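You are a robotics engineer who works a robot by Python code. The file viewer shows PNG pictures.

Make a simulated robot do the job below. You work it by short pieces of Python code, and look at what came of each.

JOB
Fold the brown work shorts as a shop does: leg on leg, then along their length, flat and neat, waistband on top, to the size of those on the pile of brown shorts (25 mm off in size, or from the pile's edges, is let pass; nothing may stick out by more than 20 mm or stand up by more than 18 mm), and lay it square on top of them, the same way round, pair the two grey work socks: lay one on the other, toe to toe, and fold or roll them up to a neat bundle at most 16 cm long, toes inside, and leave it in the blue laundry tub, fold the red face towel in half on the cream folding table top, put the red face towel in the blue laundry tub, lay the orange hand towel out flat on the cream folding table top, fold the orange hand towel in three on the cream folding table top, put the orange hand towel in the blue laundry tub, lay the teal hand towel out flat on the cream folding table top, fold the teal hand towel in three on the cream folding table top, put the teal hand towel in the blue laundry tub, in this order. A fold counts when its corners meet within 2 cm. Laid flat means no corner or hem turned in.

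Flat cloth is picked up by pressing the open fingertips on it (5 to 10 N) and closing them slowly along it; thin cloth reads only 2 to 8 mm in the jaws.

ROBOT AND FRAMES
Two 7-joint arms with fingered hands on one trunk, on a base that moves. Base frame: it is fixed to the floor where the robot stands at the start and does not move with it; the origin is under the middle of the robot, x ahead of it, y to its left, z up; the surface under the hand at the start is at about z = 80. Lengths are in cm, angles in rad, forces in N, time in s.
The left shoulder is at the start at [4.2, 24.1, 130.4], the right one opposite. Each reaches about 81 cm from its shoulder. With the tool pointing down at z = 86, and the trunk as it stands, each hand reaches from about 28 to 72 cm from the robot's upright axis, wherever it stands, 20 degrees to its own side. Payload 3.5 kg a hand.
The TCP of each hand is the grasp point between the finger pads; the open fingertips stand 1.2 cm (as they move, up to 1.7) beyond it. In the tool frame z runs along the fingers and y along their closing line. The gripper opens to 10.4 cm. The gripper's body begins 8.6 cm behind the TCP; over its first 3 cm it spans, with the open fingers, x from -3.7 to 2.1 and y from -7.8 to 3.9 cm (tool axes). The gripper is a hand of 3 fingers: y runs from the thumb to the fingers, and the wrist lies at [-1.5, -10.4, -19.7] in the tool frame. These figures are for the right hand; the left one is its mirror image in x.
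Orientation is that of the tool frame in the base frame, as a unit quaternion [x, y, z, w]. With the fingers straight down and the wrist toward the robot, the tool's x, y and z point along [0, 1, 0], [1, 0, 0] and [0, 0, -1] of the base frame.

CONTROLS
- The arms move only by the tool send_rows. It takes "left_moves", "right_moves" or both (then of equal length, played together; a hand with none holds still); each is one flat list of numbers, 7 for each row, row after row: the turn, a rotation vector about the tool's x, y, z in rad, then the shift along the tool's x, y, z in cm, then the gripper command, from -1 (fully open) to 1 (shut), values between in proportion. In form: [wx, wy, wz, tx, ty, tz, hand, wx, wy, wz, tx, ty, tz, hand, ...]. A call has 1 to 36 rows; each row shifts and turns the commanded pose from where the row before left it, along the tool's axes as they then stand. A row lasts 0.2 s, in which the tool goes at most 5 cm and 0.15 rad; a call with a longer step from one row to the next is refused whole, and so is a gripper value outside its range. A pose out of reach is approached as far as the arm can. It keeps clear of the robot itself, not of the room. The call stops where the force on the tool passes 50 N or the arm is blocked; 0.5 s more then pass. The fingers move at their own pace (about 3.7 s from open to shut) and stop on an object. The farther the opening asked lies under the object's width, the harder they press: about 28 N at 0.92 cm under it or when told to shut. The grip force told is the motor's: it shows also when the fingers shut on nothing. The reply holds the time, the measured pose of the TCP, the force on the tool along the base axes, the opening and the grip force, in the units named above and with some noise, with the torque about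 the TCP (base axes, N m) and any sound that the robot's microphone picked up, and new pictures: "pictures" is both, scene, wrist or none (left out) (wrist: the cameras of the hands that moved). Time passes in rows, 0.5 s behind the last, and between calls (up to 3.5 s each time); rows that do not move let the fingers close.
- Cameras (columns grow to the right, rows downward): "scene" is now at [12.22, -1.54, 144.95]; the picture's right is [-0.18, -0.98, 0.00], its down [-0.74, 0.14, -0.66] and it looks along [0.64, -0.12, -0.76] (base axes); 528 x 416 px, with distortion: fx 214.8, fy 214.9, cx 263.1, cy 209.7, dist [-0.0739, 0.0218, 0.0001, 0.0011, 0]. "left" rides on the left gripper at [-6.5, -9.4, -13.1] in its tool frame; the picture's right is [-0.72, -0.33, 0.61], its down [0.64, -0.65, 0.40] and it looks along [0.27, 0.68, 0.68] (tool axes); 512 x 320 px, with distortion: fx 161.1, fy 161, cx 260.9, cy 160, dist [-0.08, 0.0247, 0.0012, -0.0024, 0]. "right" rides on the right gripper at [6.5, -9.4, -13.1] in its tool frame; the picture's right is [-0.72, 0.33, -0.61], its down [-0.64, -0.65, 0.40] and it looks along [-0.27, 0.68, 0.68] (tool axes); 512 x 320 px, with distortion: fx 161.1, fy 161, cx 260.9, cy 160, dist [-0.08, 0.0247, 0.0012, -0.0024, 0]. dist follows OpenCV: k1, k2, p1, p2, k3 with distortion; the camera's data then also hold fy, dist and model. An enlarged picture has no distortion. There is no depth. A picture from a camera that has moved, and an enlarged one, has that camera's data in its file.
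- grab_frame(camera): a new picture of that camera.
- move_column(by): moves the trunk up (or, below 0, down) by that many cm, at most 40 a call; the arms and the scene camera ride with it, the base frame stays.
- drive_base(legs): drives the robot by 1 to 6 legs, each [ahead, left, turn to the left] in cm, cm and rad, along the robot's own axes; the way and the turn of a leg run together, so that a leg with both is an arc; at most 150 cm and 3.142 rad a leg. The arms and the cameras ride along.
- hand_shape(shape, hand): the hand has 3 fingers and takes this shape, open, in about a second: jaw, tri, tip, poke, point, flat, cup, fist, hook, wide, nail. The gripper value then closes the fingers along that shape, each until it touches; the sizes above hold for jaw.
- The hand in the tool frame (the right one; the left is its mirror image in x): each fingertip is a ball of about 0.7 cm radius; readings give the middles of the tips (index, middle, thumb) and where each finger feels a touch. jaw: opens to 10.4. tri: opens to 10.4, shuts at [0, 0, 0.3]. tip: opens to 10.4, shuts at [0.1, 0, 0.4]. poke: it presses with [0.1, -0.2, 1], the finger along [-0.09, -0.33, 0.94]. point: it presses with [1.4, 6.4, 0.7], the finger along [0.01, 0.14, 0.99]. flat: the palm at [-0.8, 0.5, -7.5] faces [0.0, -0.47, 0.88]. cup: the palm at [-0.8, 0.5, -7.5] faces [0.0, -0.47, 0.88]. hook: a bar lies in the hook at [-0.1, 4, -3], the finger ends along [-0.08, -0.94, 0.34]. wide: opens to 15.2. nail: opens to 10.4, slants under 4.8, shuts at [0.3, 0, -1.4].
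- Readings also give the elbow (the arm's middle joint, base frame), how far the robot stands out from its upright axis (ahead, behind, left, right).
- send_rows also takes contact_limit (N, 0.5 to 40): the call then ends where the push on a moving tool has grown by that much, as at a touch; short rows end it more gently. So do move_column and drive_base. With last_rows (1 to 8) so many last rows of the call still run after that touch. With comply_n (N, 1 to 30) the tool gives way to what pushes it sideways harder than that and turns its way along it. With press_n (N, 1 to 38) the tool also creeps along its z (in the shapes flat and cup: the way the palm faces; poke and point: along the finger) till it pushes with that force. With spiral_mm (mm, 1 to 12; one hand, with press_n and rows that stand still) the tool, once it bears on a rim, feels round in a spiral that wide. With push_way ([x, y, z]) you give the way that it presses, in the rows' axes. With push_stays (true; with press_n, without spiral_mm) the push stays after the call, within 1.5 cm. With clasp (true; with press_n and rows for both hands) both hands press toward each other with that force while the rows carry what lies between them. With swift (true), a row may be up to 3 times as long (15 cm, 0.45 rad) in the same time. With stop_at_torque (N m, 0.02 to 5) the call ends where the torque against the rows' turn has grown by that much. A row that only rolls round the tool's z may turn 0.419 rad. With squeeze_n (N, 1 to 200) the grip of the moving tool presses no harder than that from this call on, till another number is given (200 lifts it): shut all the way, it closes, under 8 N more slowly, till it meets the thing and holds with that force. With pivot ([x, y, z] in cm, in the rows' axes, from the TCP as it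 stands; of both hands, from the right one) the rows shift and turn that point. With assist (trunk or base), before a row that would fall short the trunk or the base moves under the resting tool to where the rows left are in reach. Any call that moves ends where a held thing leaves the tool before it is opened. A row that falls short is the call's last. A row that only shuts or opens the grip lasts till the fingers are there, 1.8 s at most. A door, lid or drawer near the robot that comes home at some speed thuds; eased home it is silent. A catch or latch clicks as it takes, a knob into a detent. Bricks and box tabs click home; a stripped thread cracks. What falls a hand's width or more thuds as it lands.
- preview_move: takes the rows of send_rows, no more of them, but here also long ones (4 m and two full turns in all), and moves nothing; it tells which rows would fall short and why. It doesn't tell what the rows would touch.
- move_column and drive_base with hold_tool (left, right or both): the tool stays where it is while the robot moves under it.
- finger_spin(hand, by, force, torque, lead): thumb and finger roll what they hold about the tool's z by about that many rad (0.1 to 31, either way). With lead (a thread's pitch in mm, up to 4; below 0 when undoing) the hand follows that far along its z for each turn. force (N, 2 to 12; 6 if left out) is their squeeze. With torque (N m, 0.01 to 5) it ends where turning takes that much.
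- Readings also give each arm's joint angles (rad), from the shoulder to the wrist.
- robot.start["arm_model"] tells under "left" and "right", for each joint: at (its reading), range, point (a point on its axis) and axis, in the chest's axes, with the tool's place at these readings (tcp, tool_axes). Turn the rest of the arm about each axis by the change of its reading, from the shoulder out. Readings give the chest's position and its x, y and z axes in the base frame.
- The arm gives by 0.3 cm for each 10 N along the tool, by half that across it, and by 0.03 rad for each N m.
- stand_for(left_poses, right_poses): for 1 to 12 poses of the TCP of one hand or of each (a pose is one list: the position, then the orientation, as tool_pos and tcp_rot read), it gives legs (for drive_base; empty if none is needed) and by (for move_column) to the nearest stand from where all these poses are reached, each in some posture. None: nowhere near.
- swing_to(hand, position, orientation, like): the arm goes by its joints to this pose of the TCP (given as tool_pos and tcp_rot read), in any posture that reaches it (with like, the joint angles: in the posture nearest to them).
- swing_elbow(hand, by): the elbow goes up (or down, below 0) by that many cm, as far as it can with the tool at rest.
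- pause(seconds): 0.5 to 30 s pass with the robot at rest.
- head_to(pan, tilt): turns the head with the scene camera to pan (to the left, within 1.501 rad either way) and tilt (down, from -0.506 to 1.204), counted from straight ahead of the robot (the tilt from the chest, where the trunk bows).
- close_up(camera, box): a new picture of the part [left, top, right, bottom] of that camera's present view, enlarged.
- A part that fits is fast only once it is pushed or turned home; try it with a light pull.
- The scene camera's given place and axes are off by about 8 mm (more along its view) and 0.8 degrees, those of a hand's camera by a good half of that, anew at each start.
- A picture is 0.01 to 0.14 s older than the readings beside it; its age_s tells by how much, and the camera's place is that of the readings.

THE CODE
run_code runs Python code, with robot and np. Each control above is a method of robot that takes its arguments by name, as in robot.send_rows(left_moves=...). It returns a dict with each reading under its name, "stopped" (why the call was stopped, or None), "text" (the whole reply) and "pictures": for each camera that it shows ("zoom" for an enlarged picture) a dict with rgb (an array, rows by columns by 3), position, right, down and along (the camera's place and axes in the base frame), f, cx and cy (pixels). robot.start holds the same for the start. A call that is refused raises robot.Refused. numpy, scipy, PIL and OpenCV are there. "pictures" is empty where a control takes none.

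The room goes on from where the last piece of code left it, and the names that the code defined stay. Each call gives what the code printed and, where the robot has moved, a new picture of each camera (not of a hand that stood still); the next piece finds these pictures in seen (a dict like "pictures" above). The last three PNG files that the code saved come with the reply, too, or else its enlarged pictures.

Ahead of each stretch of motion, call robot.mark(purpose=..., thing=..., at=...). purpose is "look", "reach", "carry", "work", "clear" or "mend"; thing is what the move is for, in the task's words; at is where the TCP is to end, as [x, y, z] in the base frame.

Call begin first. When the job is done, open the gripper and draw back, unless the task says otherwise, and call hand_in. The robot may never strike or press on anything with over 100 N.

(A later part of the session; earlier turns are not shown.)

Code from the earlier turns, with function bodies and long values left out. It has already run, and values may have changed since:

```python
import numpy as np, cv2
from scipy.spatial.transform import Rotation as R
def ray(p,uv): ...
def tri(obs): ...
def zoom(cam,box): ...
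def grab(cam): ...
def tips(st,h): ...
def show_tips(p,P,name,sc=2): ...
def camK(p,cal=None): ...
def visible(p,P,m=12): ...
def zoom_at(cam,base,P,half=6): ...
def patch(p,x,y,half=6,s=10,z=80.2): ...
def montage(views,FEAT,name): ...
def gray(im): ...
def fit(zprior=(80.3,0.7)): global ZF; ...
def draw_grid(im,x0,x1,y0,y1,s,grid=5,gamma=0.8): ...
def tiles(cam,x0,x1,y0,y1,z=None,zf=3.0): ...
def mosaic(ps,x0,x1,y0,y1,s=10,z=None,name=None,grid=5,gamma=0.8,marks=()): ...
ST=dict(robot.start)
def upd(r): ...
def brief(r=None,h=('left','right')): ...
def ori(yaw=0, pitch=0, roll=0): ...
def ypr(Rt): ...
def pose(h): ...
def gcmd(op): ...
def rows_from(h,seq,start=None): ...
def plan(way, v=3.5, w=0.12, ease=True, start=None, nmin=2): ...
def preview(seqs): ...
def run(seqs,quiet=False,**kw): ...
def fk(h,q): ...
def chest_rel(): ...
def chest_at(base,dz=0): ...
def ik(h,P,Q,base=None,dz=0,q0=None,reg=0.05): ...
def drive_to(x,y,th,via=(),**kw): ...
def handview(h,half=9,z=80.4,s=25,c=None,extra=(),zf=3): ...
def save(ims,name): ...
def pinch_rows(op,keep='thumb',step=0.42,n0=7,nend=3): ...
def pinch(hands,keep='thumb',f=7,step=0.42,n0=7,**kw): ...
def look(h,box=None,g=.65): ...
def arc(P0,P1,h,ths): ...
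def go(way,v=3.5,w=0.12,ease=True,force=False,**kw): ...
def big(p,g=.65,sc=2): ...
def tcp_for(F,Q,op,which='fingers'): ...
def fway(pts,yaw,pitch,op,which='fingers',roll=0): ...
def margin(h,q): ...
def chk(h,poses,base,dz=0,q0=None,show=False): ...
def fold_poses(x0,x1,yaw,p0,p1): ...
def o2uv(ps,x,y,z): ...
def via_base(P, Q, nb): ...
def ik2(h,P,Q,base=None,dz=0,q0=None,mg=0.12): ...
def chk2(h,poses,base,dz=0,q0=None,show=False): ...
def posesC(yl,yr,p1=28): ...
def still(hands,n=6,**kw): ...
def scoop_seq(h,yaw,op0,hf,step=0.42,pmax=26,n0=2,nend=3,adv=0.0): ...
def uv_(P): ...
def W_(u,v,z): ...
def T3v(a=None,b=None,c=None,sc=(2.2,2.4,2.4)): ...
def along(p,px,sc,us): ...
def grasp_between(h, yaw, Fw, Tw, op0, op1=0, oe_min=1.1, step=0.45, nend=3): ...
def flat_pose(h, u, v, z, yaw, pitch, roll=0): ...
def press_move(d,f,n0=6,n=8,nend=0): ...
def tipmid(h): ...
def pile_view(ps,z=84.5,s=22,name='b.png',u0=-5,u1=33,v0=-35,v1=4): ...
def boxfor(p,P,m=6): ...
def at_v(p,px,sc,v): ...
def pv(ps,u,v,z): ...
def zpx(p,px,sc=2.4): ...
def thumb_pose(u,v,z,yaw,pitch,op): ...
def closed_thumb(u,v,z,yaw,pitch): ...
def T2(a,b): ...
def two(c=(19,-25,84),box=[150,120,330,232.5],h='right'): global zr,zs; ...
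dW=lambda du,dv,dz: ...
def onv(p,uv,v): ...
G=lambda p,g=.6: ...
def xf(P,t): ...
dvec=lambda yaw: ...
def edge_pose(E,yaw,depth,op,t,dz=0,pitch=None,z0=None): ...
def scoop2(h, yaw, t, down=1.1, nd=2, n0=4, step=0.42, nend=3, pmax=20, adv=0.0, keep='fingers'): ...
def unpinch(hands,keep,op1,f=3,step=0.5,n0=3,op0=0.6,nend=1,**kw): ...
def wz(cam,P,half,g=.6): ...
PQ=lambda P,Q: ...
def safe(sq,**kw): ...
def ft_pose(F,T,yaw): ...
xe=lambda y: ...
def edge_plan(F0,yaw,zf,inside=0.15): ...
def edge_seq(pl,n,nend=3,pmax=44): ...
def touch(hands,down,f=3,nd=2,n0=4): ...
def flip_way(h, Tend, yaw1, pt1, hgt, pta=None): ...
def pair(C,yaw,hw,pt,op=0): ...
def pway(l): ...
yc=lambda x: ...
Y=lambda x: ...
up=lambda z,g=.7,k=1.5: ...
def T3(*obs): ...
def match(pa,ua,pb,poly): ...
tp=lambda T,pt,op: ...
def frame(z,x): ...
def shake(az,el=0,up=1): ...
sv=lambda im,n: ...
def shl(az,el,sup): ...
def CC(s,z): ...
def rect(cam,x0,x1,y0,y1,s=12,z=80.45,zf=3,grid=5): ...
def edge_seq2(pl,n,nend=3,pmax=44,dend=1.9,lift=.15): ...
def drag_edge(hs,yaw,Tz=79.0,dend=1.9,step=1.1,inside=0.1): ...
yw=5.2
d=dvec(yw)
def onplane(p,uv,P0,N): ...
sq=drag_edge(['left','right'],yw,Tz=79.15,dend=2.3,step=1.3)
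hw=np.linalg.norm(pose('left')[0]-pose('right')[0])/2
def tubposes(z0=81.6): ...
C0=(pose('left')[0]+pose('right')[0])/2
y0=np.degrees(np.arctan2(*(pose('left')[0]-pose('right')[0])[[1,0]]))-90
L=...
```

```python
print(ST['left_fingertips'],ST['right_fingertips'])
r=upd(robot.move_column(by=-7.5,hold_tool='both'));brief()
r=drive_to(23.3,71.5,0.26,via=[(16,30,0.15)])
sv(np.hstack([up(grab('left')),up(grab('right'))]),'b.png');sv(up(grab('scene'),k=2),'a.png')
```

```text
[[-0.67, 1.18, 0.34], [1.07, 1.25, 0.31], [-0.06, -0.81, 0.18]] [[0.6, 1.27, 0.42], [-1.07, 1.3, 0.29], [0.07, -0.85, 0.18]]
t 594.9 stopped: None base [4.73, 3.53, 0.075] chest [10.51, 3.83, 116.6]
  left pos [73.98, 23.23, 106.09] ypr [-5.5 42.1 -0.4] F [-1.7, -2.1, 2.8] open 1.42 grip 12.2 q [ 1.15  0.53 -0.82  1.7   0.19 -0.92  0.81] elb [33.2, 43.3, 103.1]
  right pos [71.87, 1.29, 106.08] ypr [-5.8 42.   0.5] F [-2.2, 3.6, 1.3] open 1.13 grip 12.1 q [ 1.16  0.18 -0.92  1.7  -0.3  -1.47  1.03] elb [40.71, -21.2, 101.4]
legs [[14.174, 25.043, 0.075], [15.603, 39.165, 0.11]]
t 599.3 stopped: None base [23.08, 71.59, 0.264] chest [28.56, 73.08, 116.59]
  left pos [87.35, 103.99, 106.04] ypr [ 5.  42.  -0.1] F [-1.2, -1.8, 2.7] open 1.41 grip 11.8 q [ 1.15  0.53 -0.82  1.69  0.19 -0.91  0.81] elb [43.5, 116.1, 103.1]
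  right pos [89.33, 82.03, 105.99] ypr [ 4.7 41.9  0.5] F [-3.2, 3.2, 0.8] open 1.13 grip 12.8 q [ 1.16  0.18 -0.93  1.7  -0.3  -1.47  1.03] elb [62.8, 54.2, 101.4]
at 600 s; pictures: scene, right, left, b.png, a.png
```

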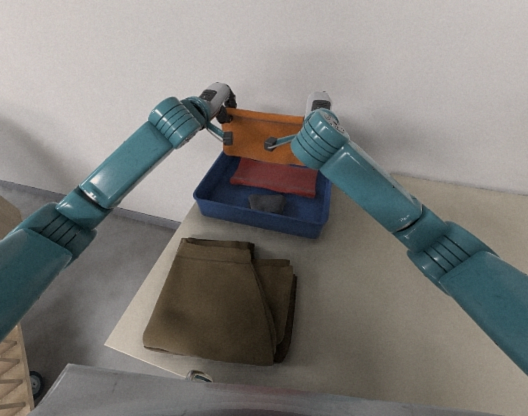

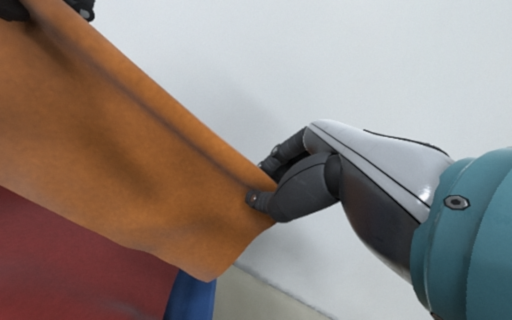

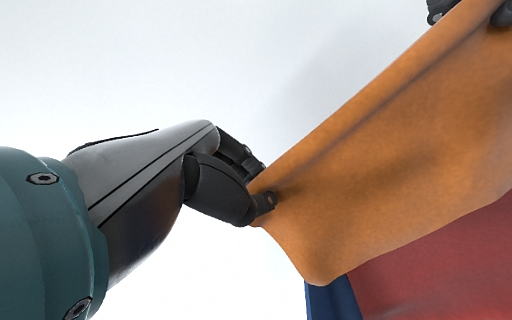

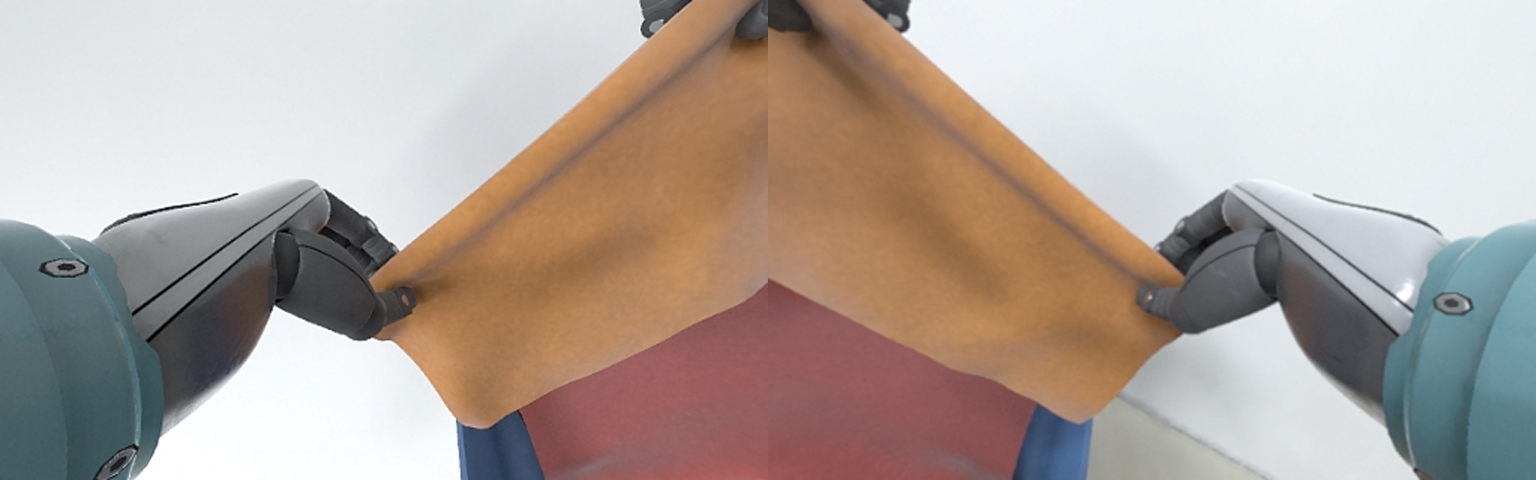

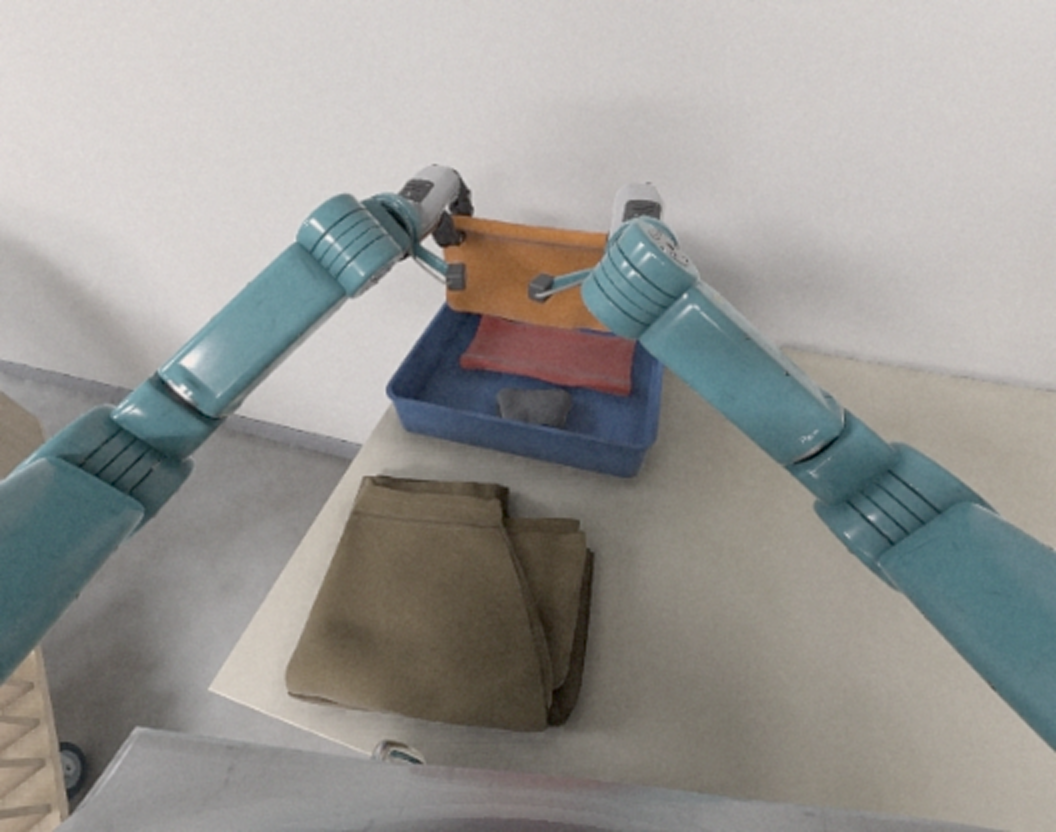

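```python
zs=zoom('scene',[205,105,345,215]);zl=zoom('left',[260,220,420,320]);zr=zoom('right',[110,215,270,315])
sv(up(zs),'a.png');sv(np.hstack([up(zl),up(zr)]),'b.png')
```

```text
at 600 s; pictures: a.png, b.png
```

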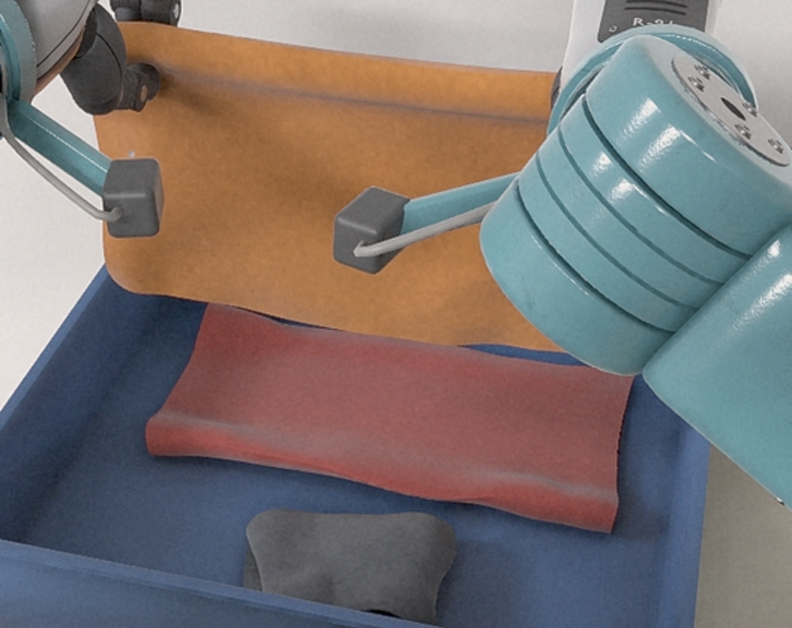

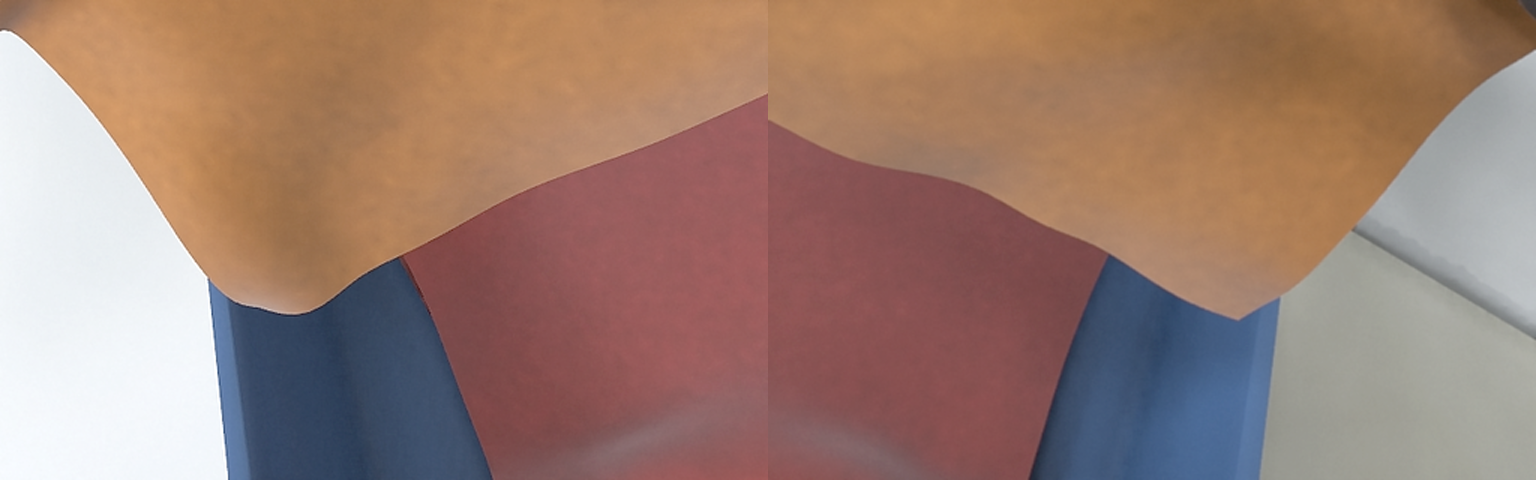

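```python
dT=dvec(4.7);nT=dvec(94.7);Cc=(pose('left')[0]+pose('right')[0])/2;print(Cc)
for uv in [(130,290),(300,322),(430,346)]: print('scene bottom',onplane(zs,uv,Cc+0.3*dT,dT))
for uv in [(295,314),(560,180)]: print('left bottom',onplane(zl,uv,Cc+0.3*dT,dT))
for uv in [(470,320),(200,185)]: print('right bottom',onplane(zr,uv,Cc+0.3*dT,dT))
print(T3((zs,(122,286)),(zl,(285,313))))
for uv in [(148,455),(612,532),(208,303),(633,377),(420,343)]: print('red',onplane(zs,uv,[0,0,81.2],[0,0,1]))
```

```text
[ 88.34  93.01 106.02]
scene bottom [ 87.51 106.83  92.5 ]
scene bottom [88.32 96.93 92.18]
scene bottom [88.92 89.67 91.97]
left bottom [ 87.5  106.84  93.02]
left bottom [88.1  99.63 93.06]
right bottom [89.8  78.87 93.55]
right bottom [89.19 86.33 93.38]
(array([ 88.86, 108.07,  91.61]), [0.06, 0.06])
red [ 86.35 106.63  81.2 ]
red [89.45 78.02 81.2 ]
red [102.5  109.68  81.2 ]
red [104.31  79.51  81.2 ]
red [103.1  94.   81.2]
at 600 s; pictures: none, as the robot has not moved
```

```python
hw2=10.8
pts=[(96,103,42),(101.3,98.6,43),(101.9,96.0,43),(100.6,94.2,42),(95.4,89.6,35),(91.6,86.0,28),(89.5,84.0,25)]
L=[pair([x,yc(x)-.6,z],4.9,hw2,pt) for x,z,pt in pts]
robot.mark(purpose='carry',thing='orange hand towel (into the blue laundry tub)',at=[float(x) for x in L[-1]['right'][0]])
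r=go(pway(L),v=1.4)
sv(np.hstack([up(grab('left')),up(grab('right'))]),'b.png');sv(up(zoom('scene',[215,125,345,227])),'a.png')
```

```text
t 606.7 stopped: None base [22.7, 71.52, 0.263] chest [28.58, 73.19, 116.57]
  left pos [88.67, 103.55, 83.96] ypr [ 4.9 25.3 -0.2] F [-0.8, 0.4, 2.1] open 0.9 grip 11.9 q [ 1.    0.36 -0.9   1.23  0.18 -0.68  0.74] elb [43.8, 111.2, 98.0]
  right pos [90.49, 82.1, 83.94] ypr [ 5.2 24.8 -0.3] F [-1.3, 1.0, 1.3] open 1.03 grip 12.1 q [ 0.95  0.13 -0.95  1.29 -0.28 -1.17  1.17] elb [58.9, 54.9, 96.0]
  >> left joints allow a turn about the tool's z of: [0.349, -1.571] | right joints allow a turn about the tool's z of: [1.047, -2.094]
at 607 s; pictures: scene, right, left, b.png, a.png
```

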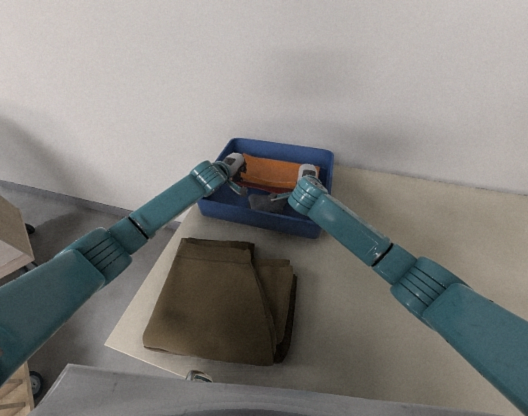

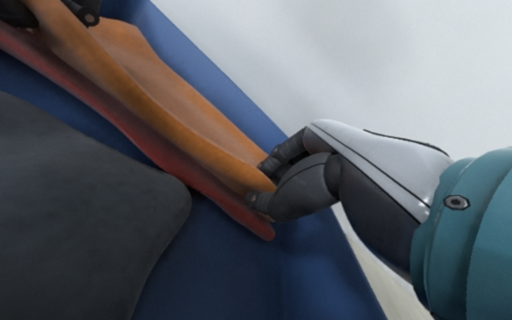

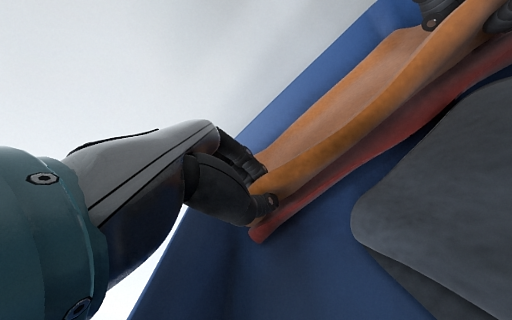

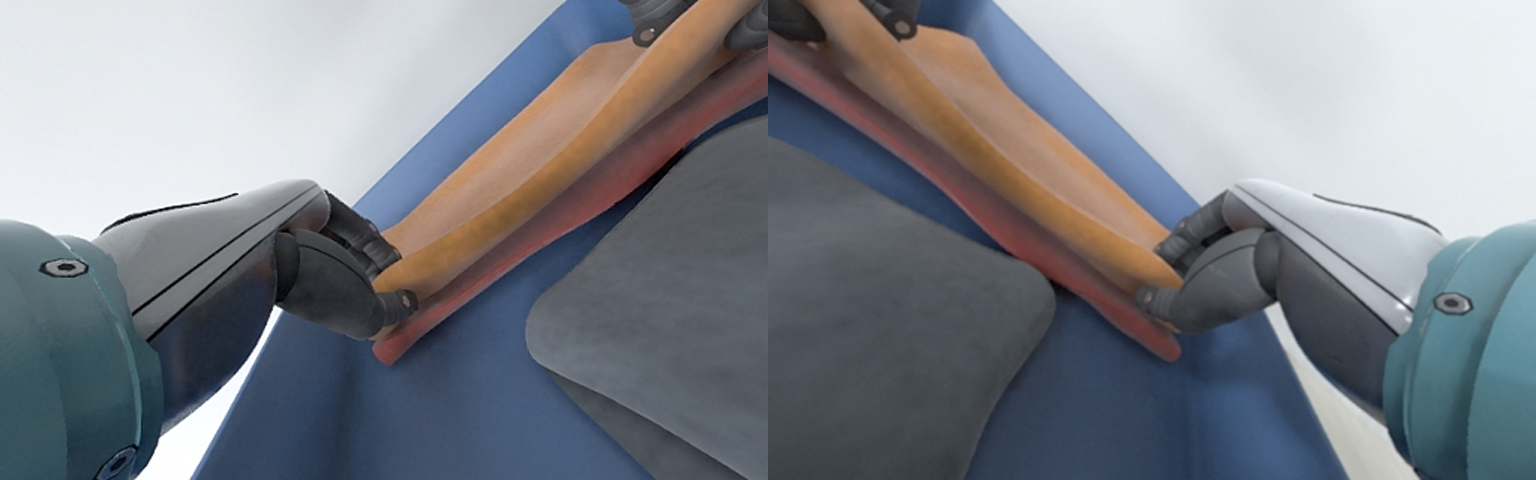

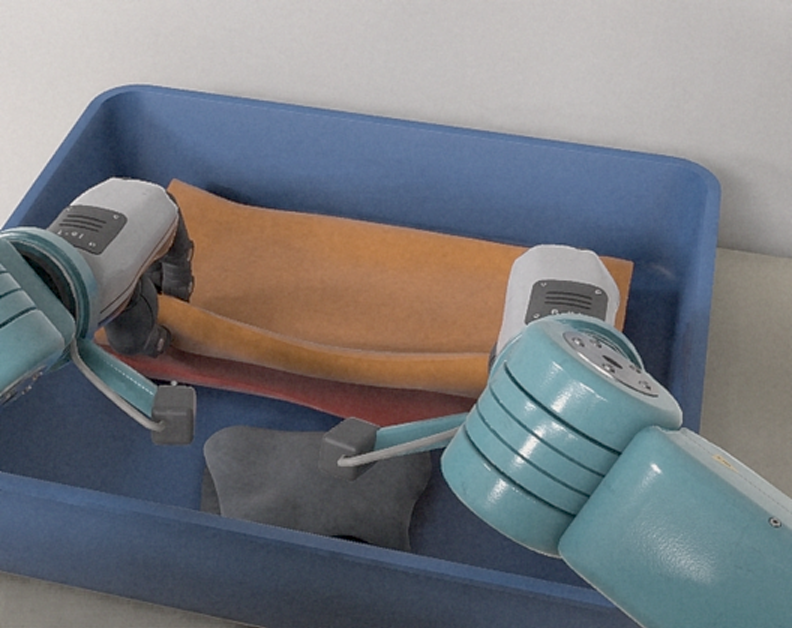

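```python
s1={};way={}
for h in('left','right'):
    p1,Q1=pose(h);s1[h]=[(p1+Q1.apply([0,max(0,o-.9)/2,0]),Q1,o) for o in (1.3,1.8,2.3,2.8,3.3,3.6,3.6)]
    p=s1[h][-1][0]
    way[h]=[(p-2.9*dT+[0,0,.25],Q1,3.6),(p-3.8*dT+[0,0,3.5],Q1,3.8),(p-5*dT+[0,0,13],ori(5,28),4.0)]
s2=plan(way,v=1.5,start={h:s1[h][-1] for h in s1})
robot.mark(purpose='clear',thing='orange hand towel',at=[float(x) for x in way['right'][-1][0]])
r=safe({h:s1[h]+s2[h] for h in s1})
sv(np.hstack([up(grab('left')),up(grab('right'))]),'b.png');sv(up(zoom('scene',[215,125,345,227])),'a.png')
```

```text
t 611.1 stopped: None base [22.7, 71.52, 0.263] chest [28.57, 73.2, 116.59]
  left pos [84.94, 103.25, 97.57] ypr [ 4.8 27.5  0.2] F [-1.6, 0.0, 1.8] open 3.84 grip 0.3 q [ 1.09  0.52 -0.84  1.67  0.32 -1.04  0.72] elb [43.0, 115.5, 101.4]
  right pos [86.65, 81.78, 97.59] ypr [ 4.8 28.1  0.4] F [-2.5, 0.9, 0.5] open 3.82 grip 0.1 q [ 1.04  0.16 -0.89  1.7  -0.19 -1.54  1.  ] elb [61.0, 54.2, 98.5]
  >> left joints allow a turn about the tool's z of: [2.094, -2.269] | right joints allow a turn about the tool's z of: [1.745, -2.793]
at 611 s; pictures: scene, right, left, b.png, a.png
```

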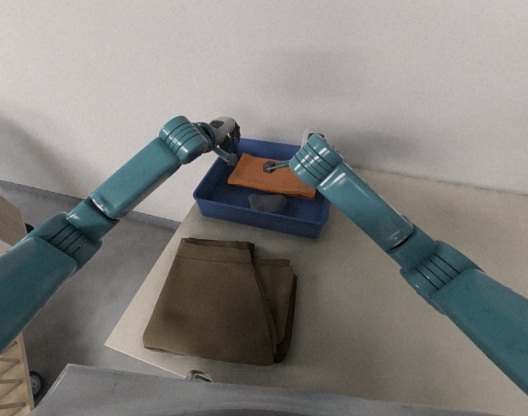

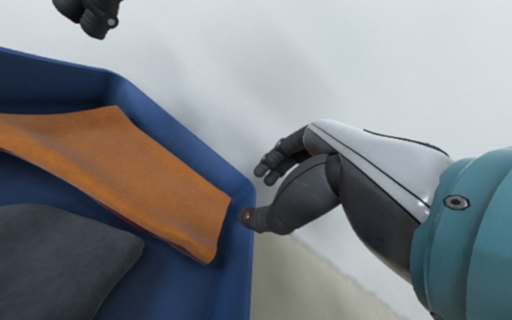

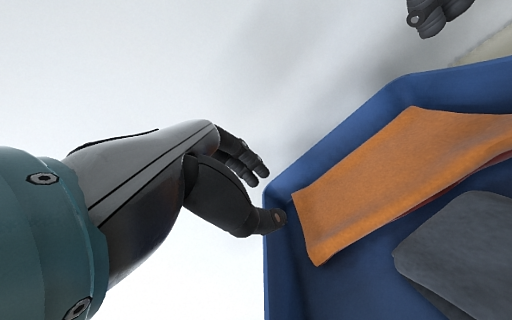

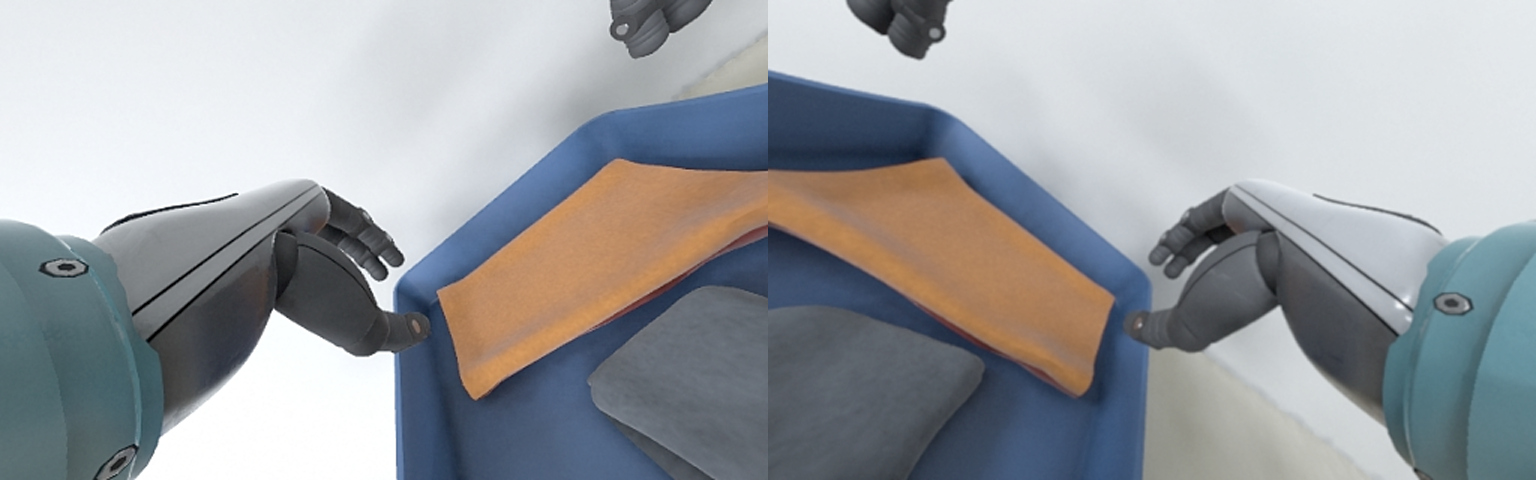

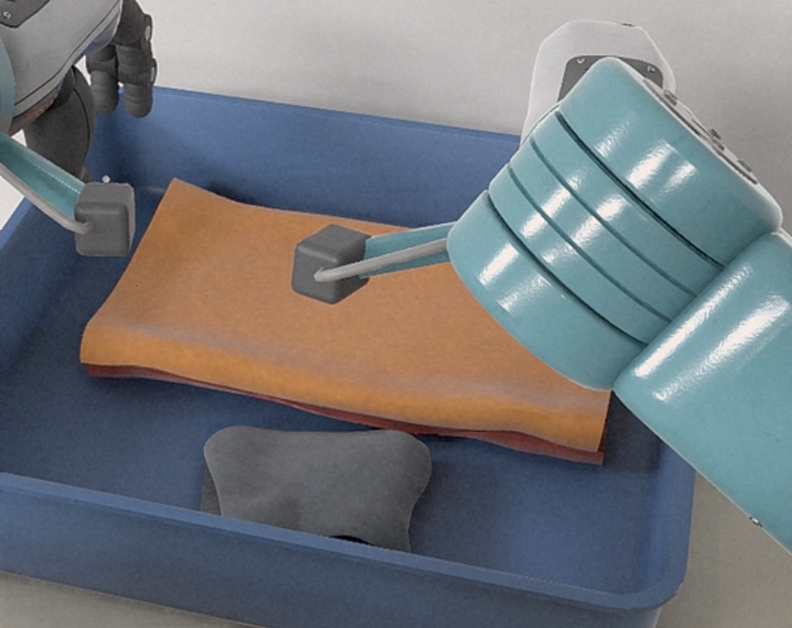

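```python
zs=zoom('scene',[215,125,345,227]);pl=grab('left');pr=grab('right')
print('far-left',T3((zs,(176,178)),(pl,(438,290)),(pr,(177,158))))
print('far-right',T3((pl,(617,159)),(pr,(347,297))))
print('near-left',T3((zs,(81,360)),(pl,(474,398))))
print('near-right',T3((zs,(598,450)),(pr,(312,394))))
print('near-left top',T3((zs,(85,328)),(pl,(459,370))))
sv(np.hstack([up(zoom('left',[270,170,410,280])),up(zoom('right',[120,170,260,280]))]),'b.png')
```

```text
far-left (array([100.65, 107.54,  85.01]), [0.18, 0.03, 0.16])
far-right (array([103.54,  78.98,  83.8 ]), [0.08, 0.08])
near-left (array([ 86.55, 107.78,  81.32]), [0.01, 0.01])
near-right (array([88.29, 78.04, 82.59]), [0.15, 0.15])
near-left top (array([ 93.31, 111.18,  77.38]), [0.17, 0.17])
at 611 s; pictures: b.png
```

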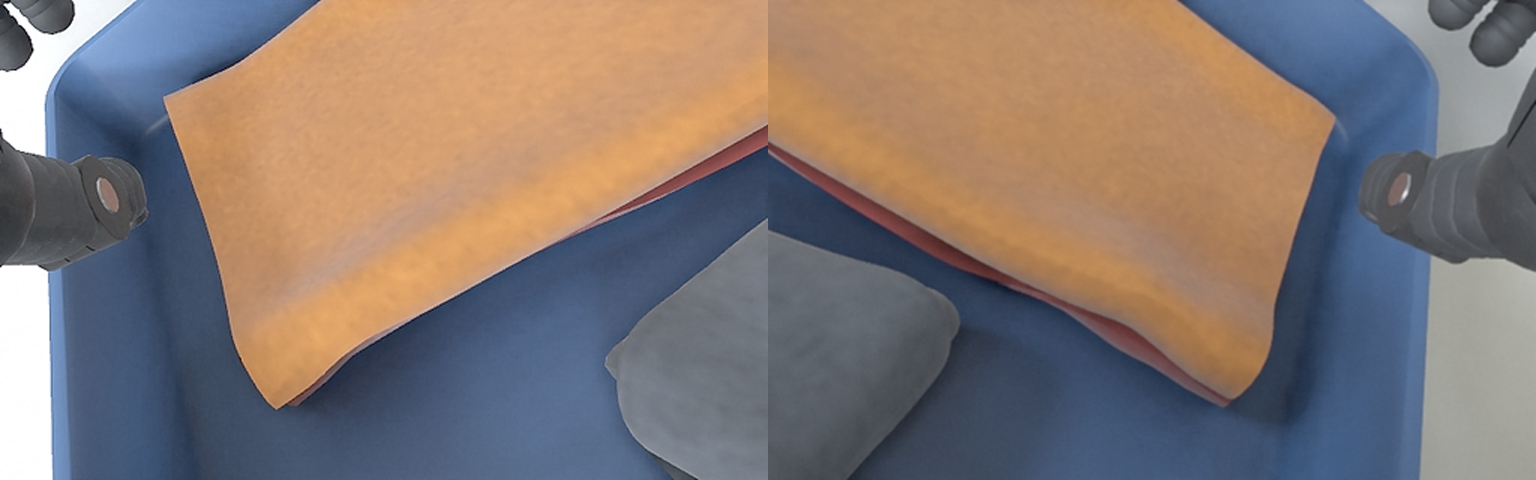

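```python
robot.mark(purpose='reach',thing='teal hand towel',at=[78,-42,103])
r=upd(robot.move_column(by=7.5));brief()
b=ST['robot x, y, heading'];Rb=R.from_euler('z',b[2]);W=lambda x,y,z:np.array([b[0],b[1],0])+Rb.apply([x,y,z]);hd=np.degrees(b[2])
r=go({'left':[(W(50,20,103),ori(hd-5,20),4.5)],'right':[(W(48,-17,103),ori(hd+5,20),4.5)]},v=2.5)
r=drive_to(30.5,-27,0.0,via=[(19,25,0.12)])
upd(robot.head_to(pan=-0.15,tilt=0.85))
sv(up(grab('scene'),k=2),'a.png');sv(up(wz('scene',[95,-41,82],50)),'b.png')
```

```text
t 612.6 stopped: None base [22.71, 71.52, 0.263] chest [26.54, 72.64, 124.05]
  left pos [85.0, 103.24, 104.92] ypr [ 4.8 27.9  0.2] F [-1.2, 0.0, 1.6] open 3.84 grip 0.0 q [ 0.91  0.31 -0.54  1.56  0.25 -1.05  0.42] elb [42.1, 109.7, 105.4]
  right pos [86.74, 81.79, 104.94] ypr [ 4.9 28.3  0.3] F [-2.0, 0.7, 0.8] open 3.82 grip 0.1 q [ 0.79 -0.12 -0.51  1.59 -0.47 -1.34  0.65] elb [53.4, 60.2, 102.4]
t 615.0 stopped: None base [22.7, 71.52, 0.263] chest [26.43, 72.63, 124.11]
  left pos [65.77, 103.81, 103.18] ypr [10.1 20.  -0. ] F [-0.2, 0.2, 1.1] open 4.41 grip 0.0 q [ 0.51  0.57 -0.4   2.33  0.26 -1.51  0.61] elb [30.5, 114.5, 101.1]
  right pos [73.29, 67.66, 103.12] ypr [19.9 20.  -0.3] F [-1.3, 0.9, 0.7] open 4.37 grip 0.0 q [ 0.5   0.48 -0.47  2.4   0.14 -1.61  0.61] elb [50.5, 41.1, 99.61]
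  >> left joints allow a turn about the tool's z of: [4.189, -1.222] | right joints allow a turn about the tool's z of: [1.047, -4.363]
legs [[-12.497, -45.004, -0.143], [8.366, -52.628, -0.12]]
t 620.8 stopped: None base [30.52, -26.75, -0.002] chest [34.29, -26.71, 124.11]
  left pos [80.4, -6.98, 103.16] ypr [-5.2 19.9 -0.1] F [-0.5, 0.4, 1.1] open 4.41 grip 0.0 q [ 0.52  0.57 -0.4   2.33  0.26 -1.51  0.61] elb [49.2, 12.6, 101.1]
  right pos [78.23, -43.83, 103.16] ypr [ 4.6 20.  -0.3] F [-1.3, 1.2, 0.6] open 4.37 grip 0.1 q [ 0.5   0.48 -0.47  2.4   0.14 -1.62  0.61] elb [49.3, -63.4, 99.7]
at 622 s; pictures: scene, right, left, a.png, b.png
```

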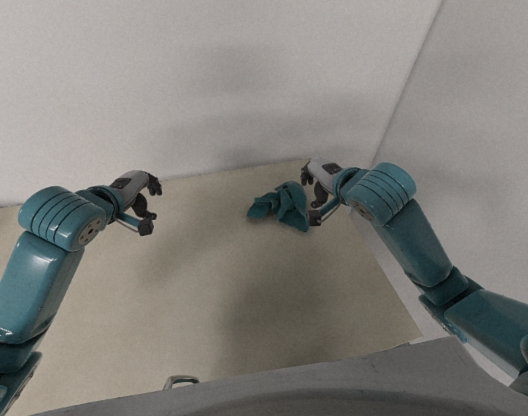

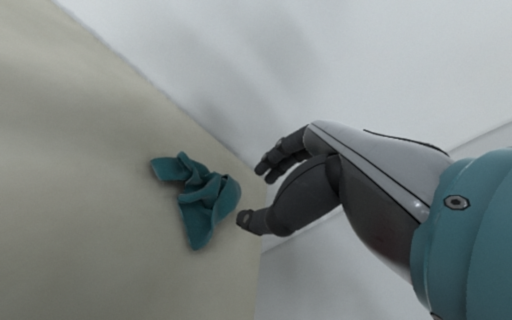

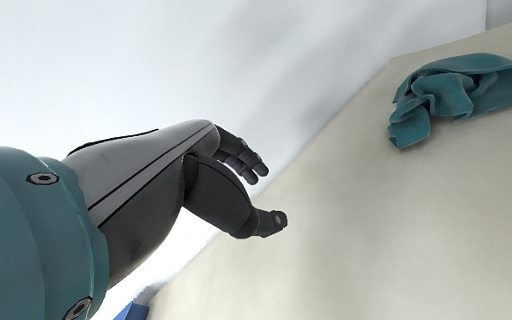

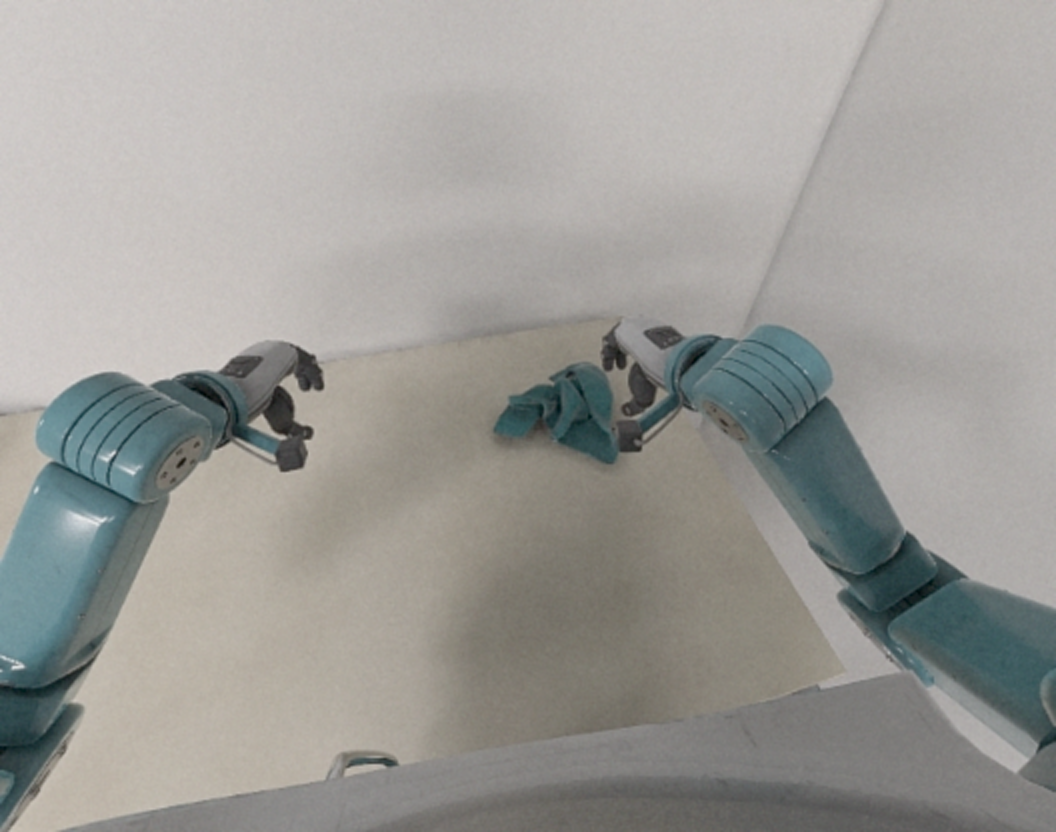

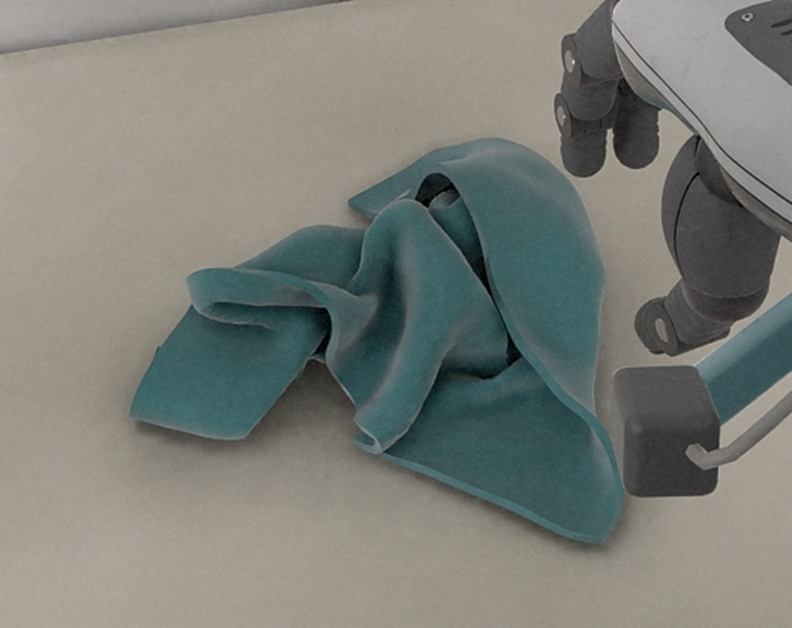

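```python
zs=wz('scene',[94,-41,82],40);zr=zoom('right',[120,140,290,260]);zl=zoom('left',[360,40,512,160])
sv(up(zs,g=.5),'a.png');sv(up(zr,g=.45,k=2),'b.png');sv(up(zl,g=.45,k=2),'c.png')
```

```text
at 622 s; pictures: a.png, b.png, c.png
```

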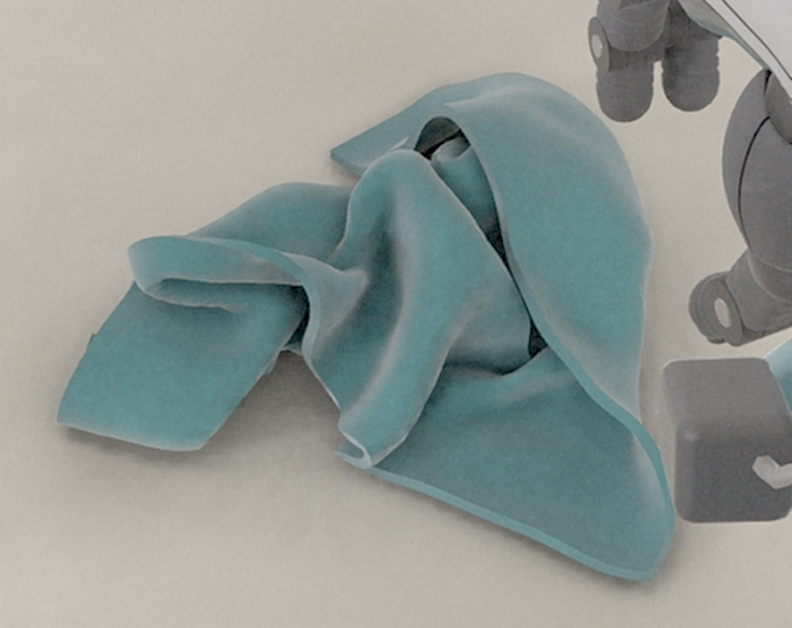

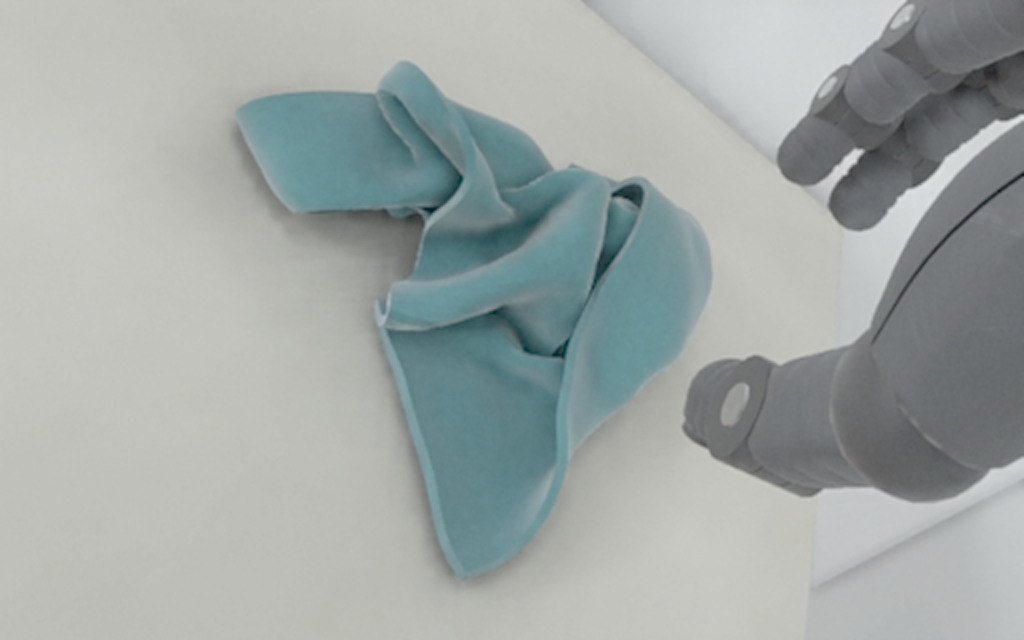

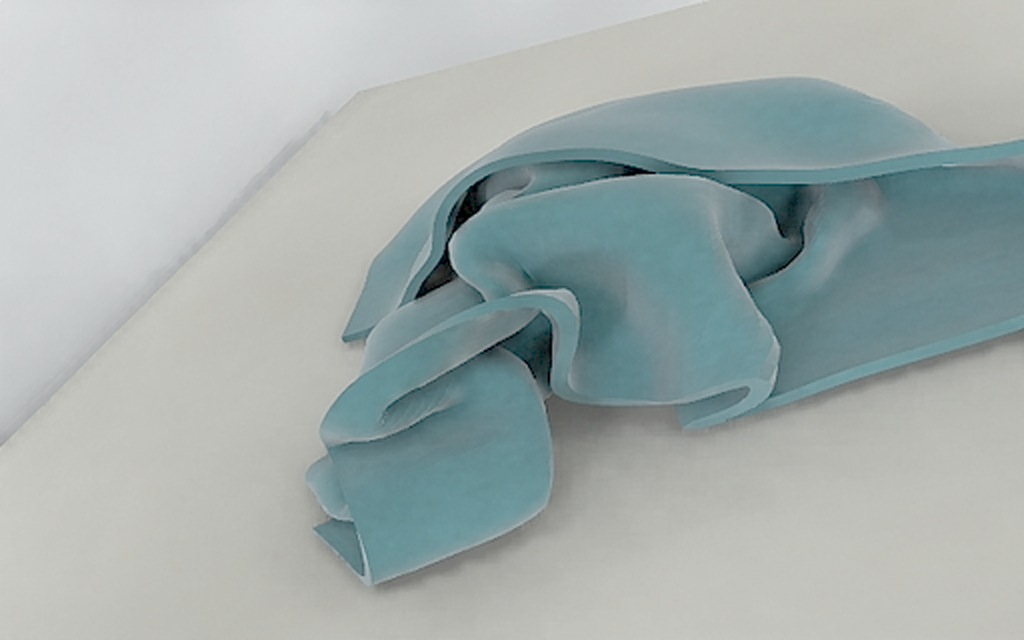

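```python
def poly(P,k):
    P=np.array(P,float)/k;t=np.r_[0,np.cumsum(np.linalg.norm(np.diff(P,axis=0),axis=1))];u=np.arange(0,t[-1],.5);return np.c_[np.interp(u,t,P[:,0]),np.interp(u,t,P[:,1])]
def match(pa,uv,pb,PB):
    ca,va=ray(pa,np.array(uv,float));cb,VB=ray(pb,PB);va=va[0];N=np.cross(va,VB);e=np.abs((cb-ca)@N.T)/np.linalg.norm(N,axis=1);i=e.argmin()
    X,er=tri([(pa,np.array(uv,float)),(pb,PB[i])]);return X.round(2),round(e[i],2),PB[i]
print(zs['position'],zr['position'],zl['position'])
print('A',tri([(zs,np.array([645,580])/1.5),(zr,np.array([462,577])/2)]))
print('B',tri([(zs,np.array([332,153])/1.5),(zl,np.array([343,338])/2)]))
print('zig',tri([(zs,np.array([338,453])/1.5),(zl,np.array([684,427])/2),(zr,np.array([376,304])/2)]))
PR=poly([(462,575),(490,568),(520,548),(545,512),(562,470),(563,430),(563,390),(568,350),(590,290),(620,250),(642,210),(638,182)],2)
PL=poly([(1024,150),(950,157),(860,172),(780,177),(700,174),(640,160),(570,155),(500,163),(455,195),(435,245),(410,295)],2)
for uv in [(645,577),(662,550),(670,510),(660,470),(640,430),(605,400),(570,360),(535,315),(510,265),(495,200),(470,140),(440,118)]:
    print(uv,match(zs,np.array(uv)/1.5,zr,PR),match(zs,np.array(uv)/1.5,zl,PL))
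```

```text
[ 44.75 -28.02 138.56] [ 64.57 -38.44 112.2 ] [ 66.59 -12.15 112.36]
A (array([ 83.75, -48.01,  78.23]), [0.01, 0.01])
B (array([104.84, -40.7 ,  80.28]), [0.23, 0.23])
zig (array([ 89.77, -38.2 ,  79.96]), [0.17, 0.22, 0.05])
(645, 577) (array([ 84.47, -48.37,  77.32]), np.float64(0.01), array([233.43, 286.89])) (array([ 85.63, -47.42,  81.32]), np.float64(6.37), array([512.,  75.]))
(662, 550) (array([103.97, -58.89,  50.35]), np.float64(0.0), array([261.73, 271.5 ])) (array([ 86.74, -48.62,  80.47]), np.float64(5.56), array([512.,  75.]))
(670, 510) (array([ 84.72, -48.79,  80.82]), np.float64(0.0), array([262.31, 270.68])) (array([ 87.91, -49.53,  79.98]), np.float64(4.23), array([512.,  75.]))
(660, 470) (array([ 87.16, -49.29,  79.87]), np.float64(0.01), array([273.86, 252.64])) (array([ 88.5 , -49.44,  80.4 ]), np.float64(2.78), array([512.,  75.]))
(640, 430) (array([ 88.45, -48.82,  80.63]), np.float64(0.0), array([281.04, 233.53])) (array([ 88.68, -48.72,  81.41]), np.float64(1.31), array([512.,  75.]))
(605, 400) (array([ 91.02, -48.42,  79.35]), np.float64(0.01), array([281.5 , 214.53])) (array([ 88.16, -47.13,  83.07]), np.float64(0.2), array([512.,  75.]))
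(570, 360) (array([ 88.4 , -45.73,  84.98]), np.float64(0.0), array([282.18, 189.58])) (array([ 89.31, -46.1 ,  83.89]), np.float64(0.01), array([465.79,  80.03]))
(535, 315) (array([ 90.67, -45.1 ,  84.89]), np.float64(0.01), array([287.03, 166.73])) (array([ 91.12, -45.27,  84.37]), np.float64(0.0), array([409.33,  87.29]))
(510, 265) (array([ 91.79, -44.35,  86.33]), np.float64(0.01), array([295.21, 144.71])) (array([ 92.93, -44.75,  85.08]), np.float64(0.01), array([362.88,  87.48]))
(495, 200) (array([ 94.86, -44.53,  86.43]), np.float64(0.01), array([309.91, 125.11])) (array([ 95.15, -44.63,  86.14]), np.float64(0.01), array([318.2 ,  79.87]))
(470, 140) (array([ 95.38, -43.54,  88.95]), np.float64(0.0), array([320.36, 100.51])) (array([ 97.42, -44.17,  87.  ]), np.float64(0.01), array([273.86,  78.77]))
(440, 118) (array([113.06, -47.49,  73.56]), np.float64(0.01), array([316.92, 112.42])) (array([102.93, -44.58,  83.06]), np.float64(0.0), array([219.  , 118.74]))
at 622 s; pictures: none, as the robot has not moved
```

```python
b0=ST['robot x, y, heading'];qR=np.array(ST['right_joint angles'])
print(onplane(zs,(645,580),[0,0,80.6],[0,0,1]),onplane(zr,(462*.75,577*.75),[0,0,80.6],[0,0,1]))
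for az,el in [(-10,-60),(0,-60),(10,-60),(0,-45),(-10,-45),(15,-45)]:
    q,e,pts=ik2('right',[85,-48.5,81.7],shake(az,el),b0,0,qR,mg=.08);print(az,el,q.round(2),round(e,2),pts[3].round(0))
```

```text
[ 82.17 -47.22  80.6 ] [ 82.43 -47.33  80.6 ]
-10 -60 [ 0.53 -0.01 -0.51  1.31 -0.62 -1.72  2.31] 0.0 [ 51. -49.  97.]
0 -60 [ 0.43  0.   -0.44  1.44 -0.66 -1.58  2.11] 0.0 [ 48. -50.  96.]
10 -60 [ 0.34 -0.   -0.36  1.55 -0.65 -1.43  1.91] 0.0 [ 46. -50.  95.]
0 -45 [ 0.29 -0.   -0.43  1.49 -0.85 -1.36  2.34] 0.0 [ 44. -50.  95.]
-10 -45 [ 0.41  0.   -0.54  1.36 -0.81 -1.56  2.53] 0.0 [ 48. -49.  96.]
15 -45 [ 0.16  0.   -0.28  1.64 -0.75 -1.07  2.02] 0.0 [ 41. -50.  94.]
at 622 s; pictures: none, as the robot has not moved
```

```python
robot.mark(purpose='reach',thing='teal hand towel (near corner)',at=[83,-48.3,88.5])
r=go({'right':[([83,-48.3,88.5],shake(0,-60),4.0)]},v=2.0,w=0.125)
zs=wz('scene',[86,-47,82],24);zr=wz('right',[86,-47.5,81.5],55);zl=zoom('left',[400,20,512,110])
sv(up(zs,g=.5),'a.png');sv(up(zr,g=.45),'b.png')
```

```text
t 625.5 stopped: None base [30.53, -26.78, -0.002] chest [34.27, -26.72, 124.16]
  right pos [82.98, -48.34, 88.57] ypr [-90.1   0.2  30. ] F [-1.8, 2.1, 1.2] open 4.03 grip 0.0 q [ 0.41 -0.   -0.43  1.71 -0.69 -1.78  1.95] elb [47.9, -49.5, 96.1]
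  >> right joints allow a turn about the tool's z of: [0.873, -3.142]
at 626 s; pictures: scene, right, a.png, b.png
```

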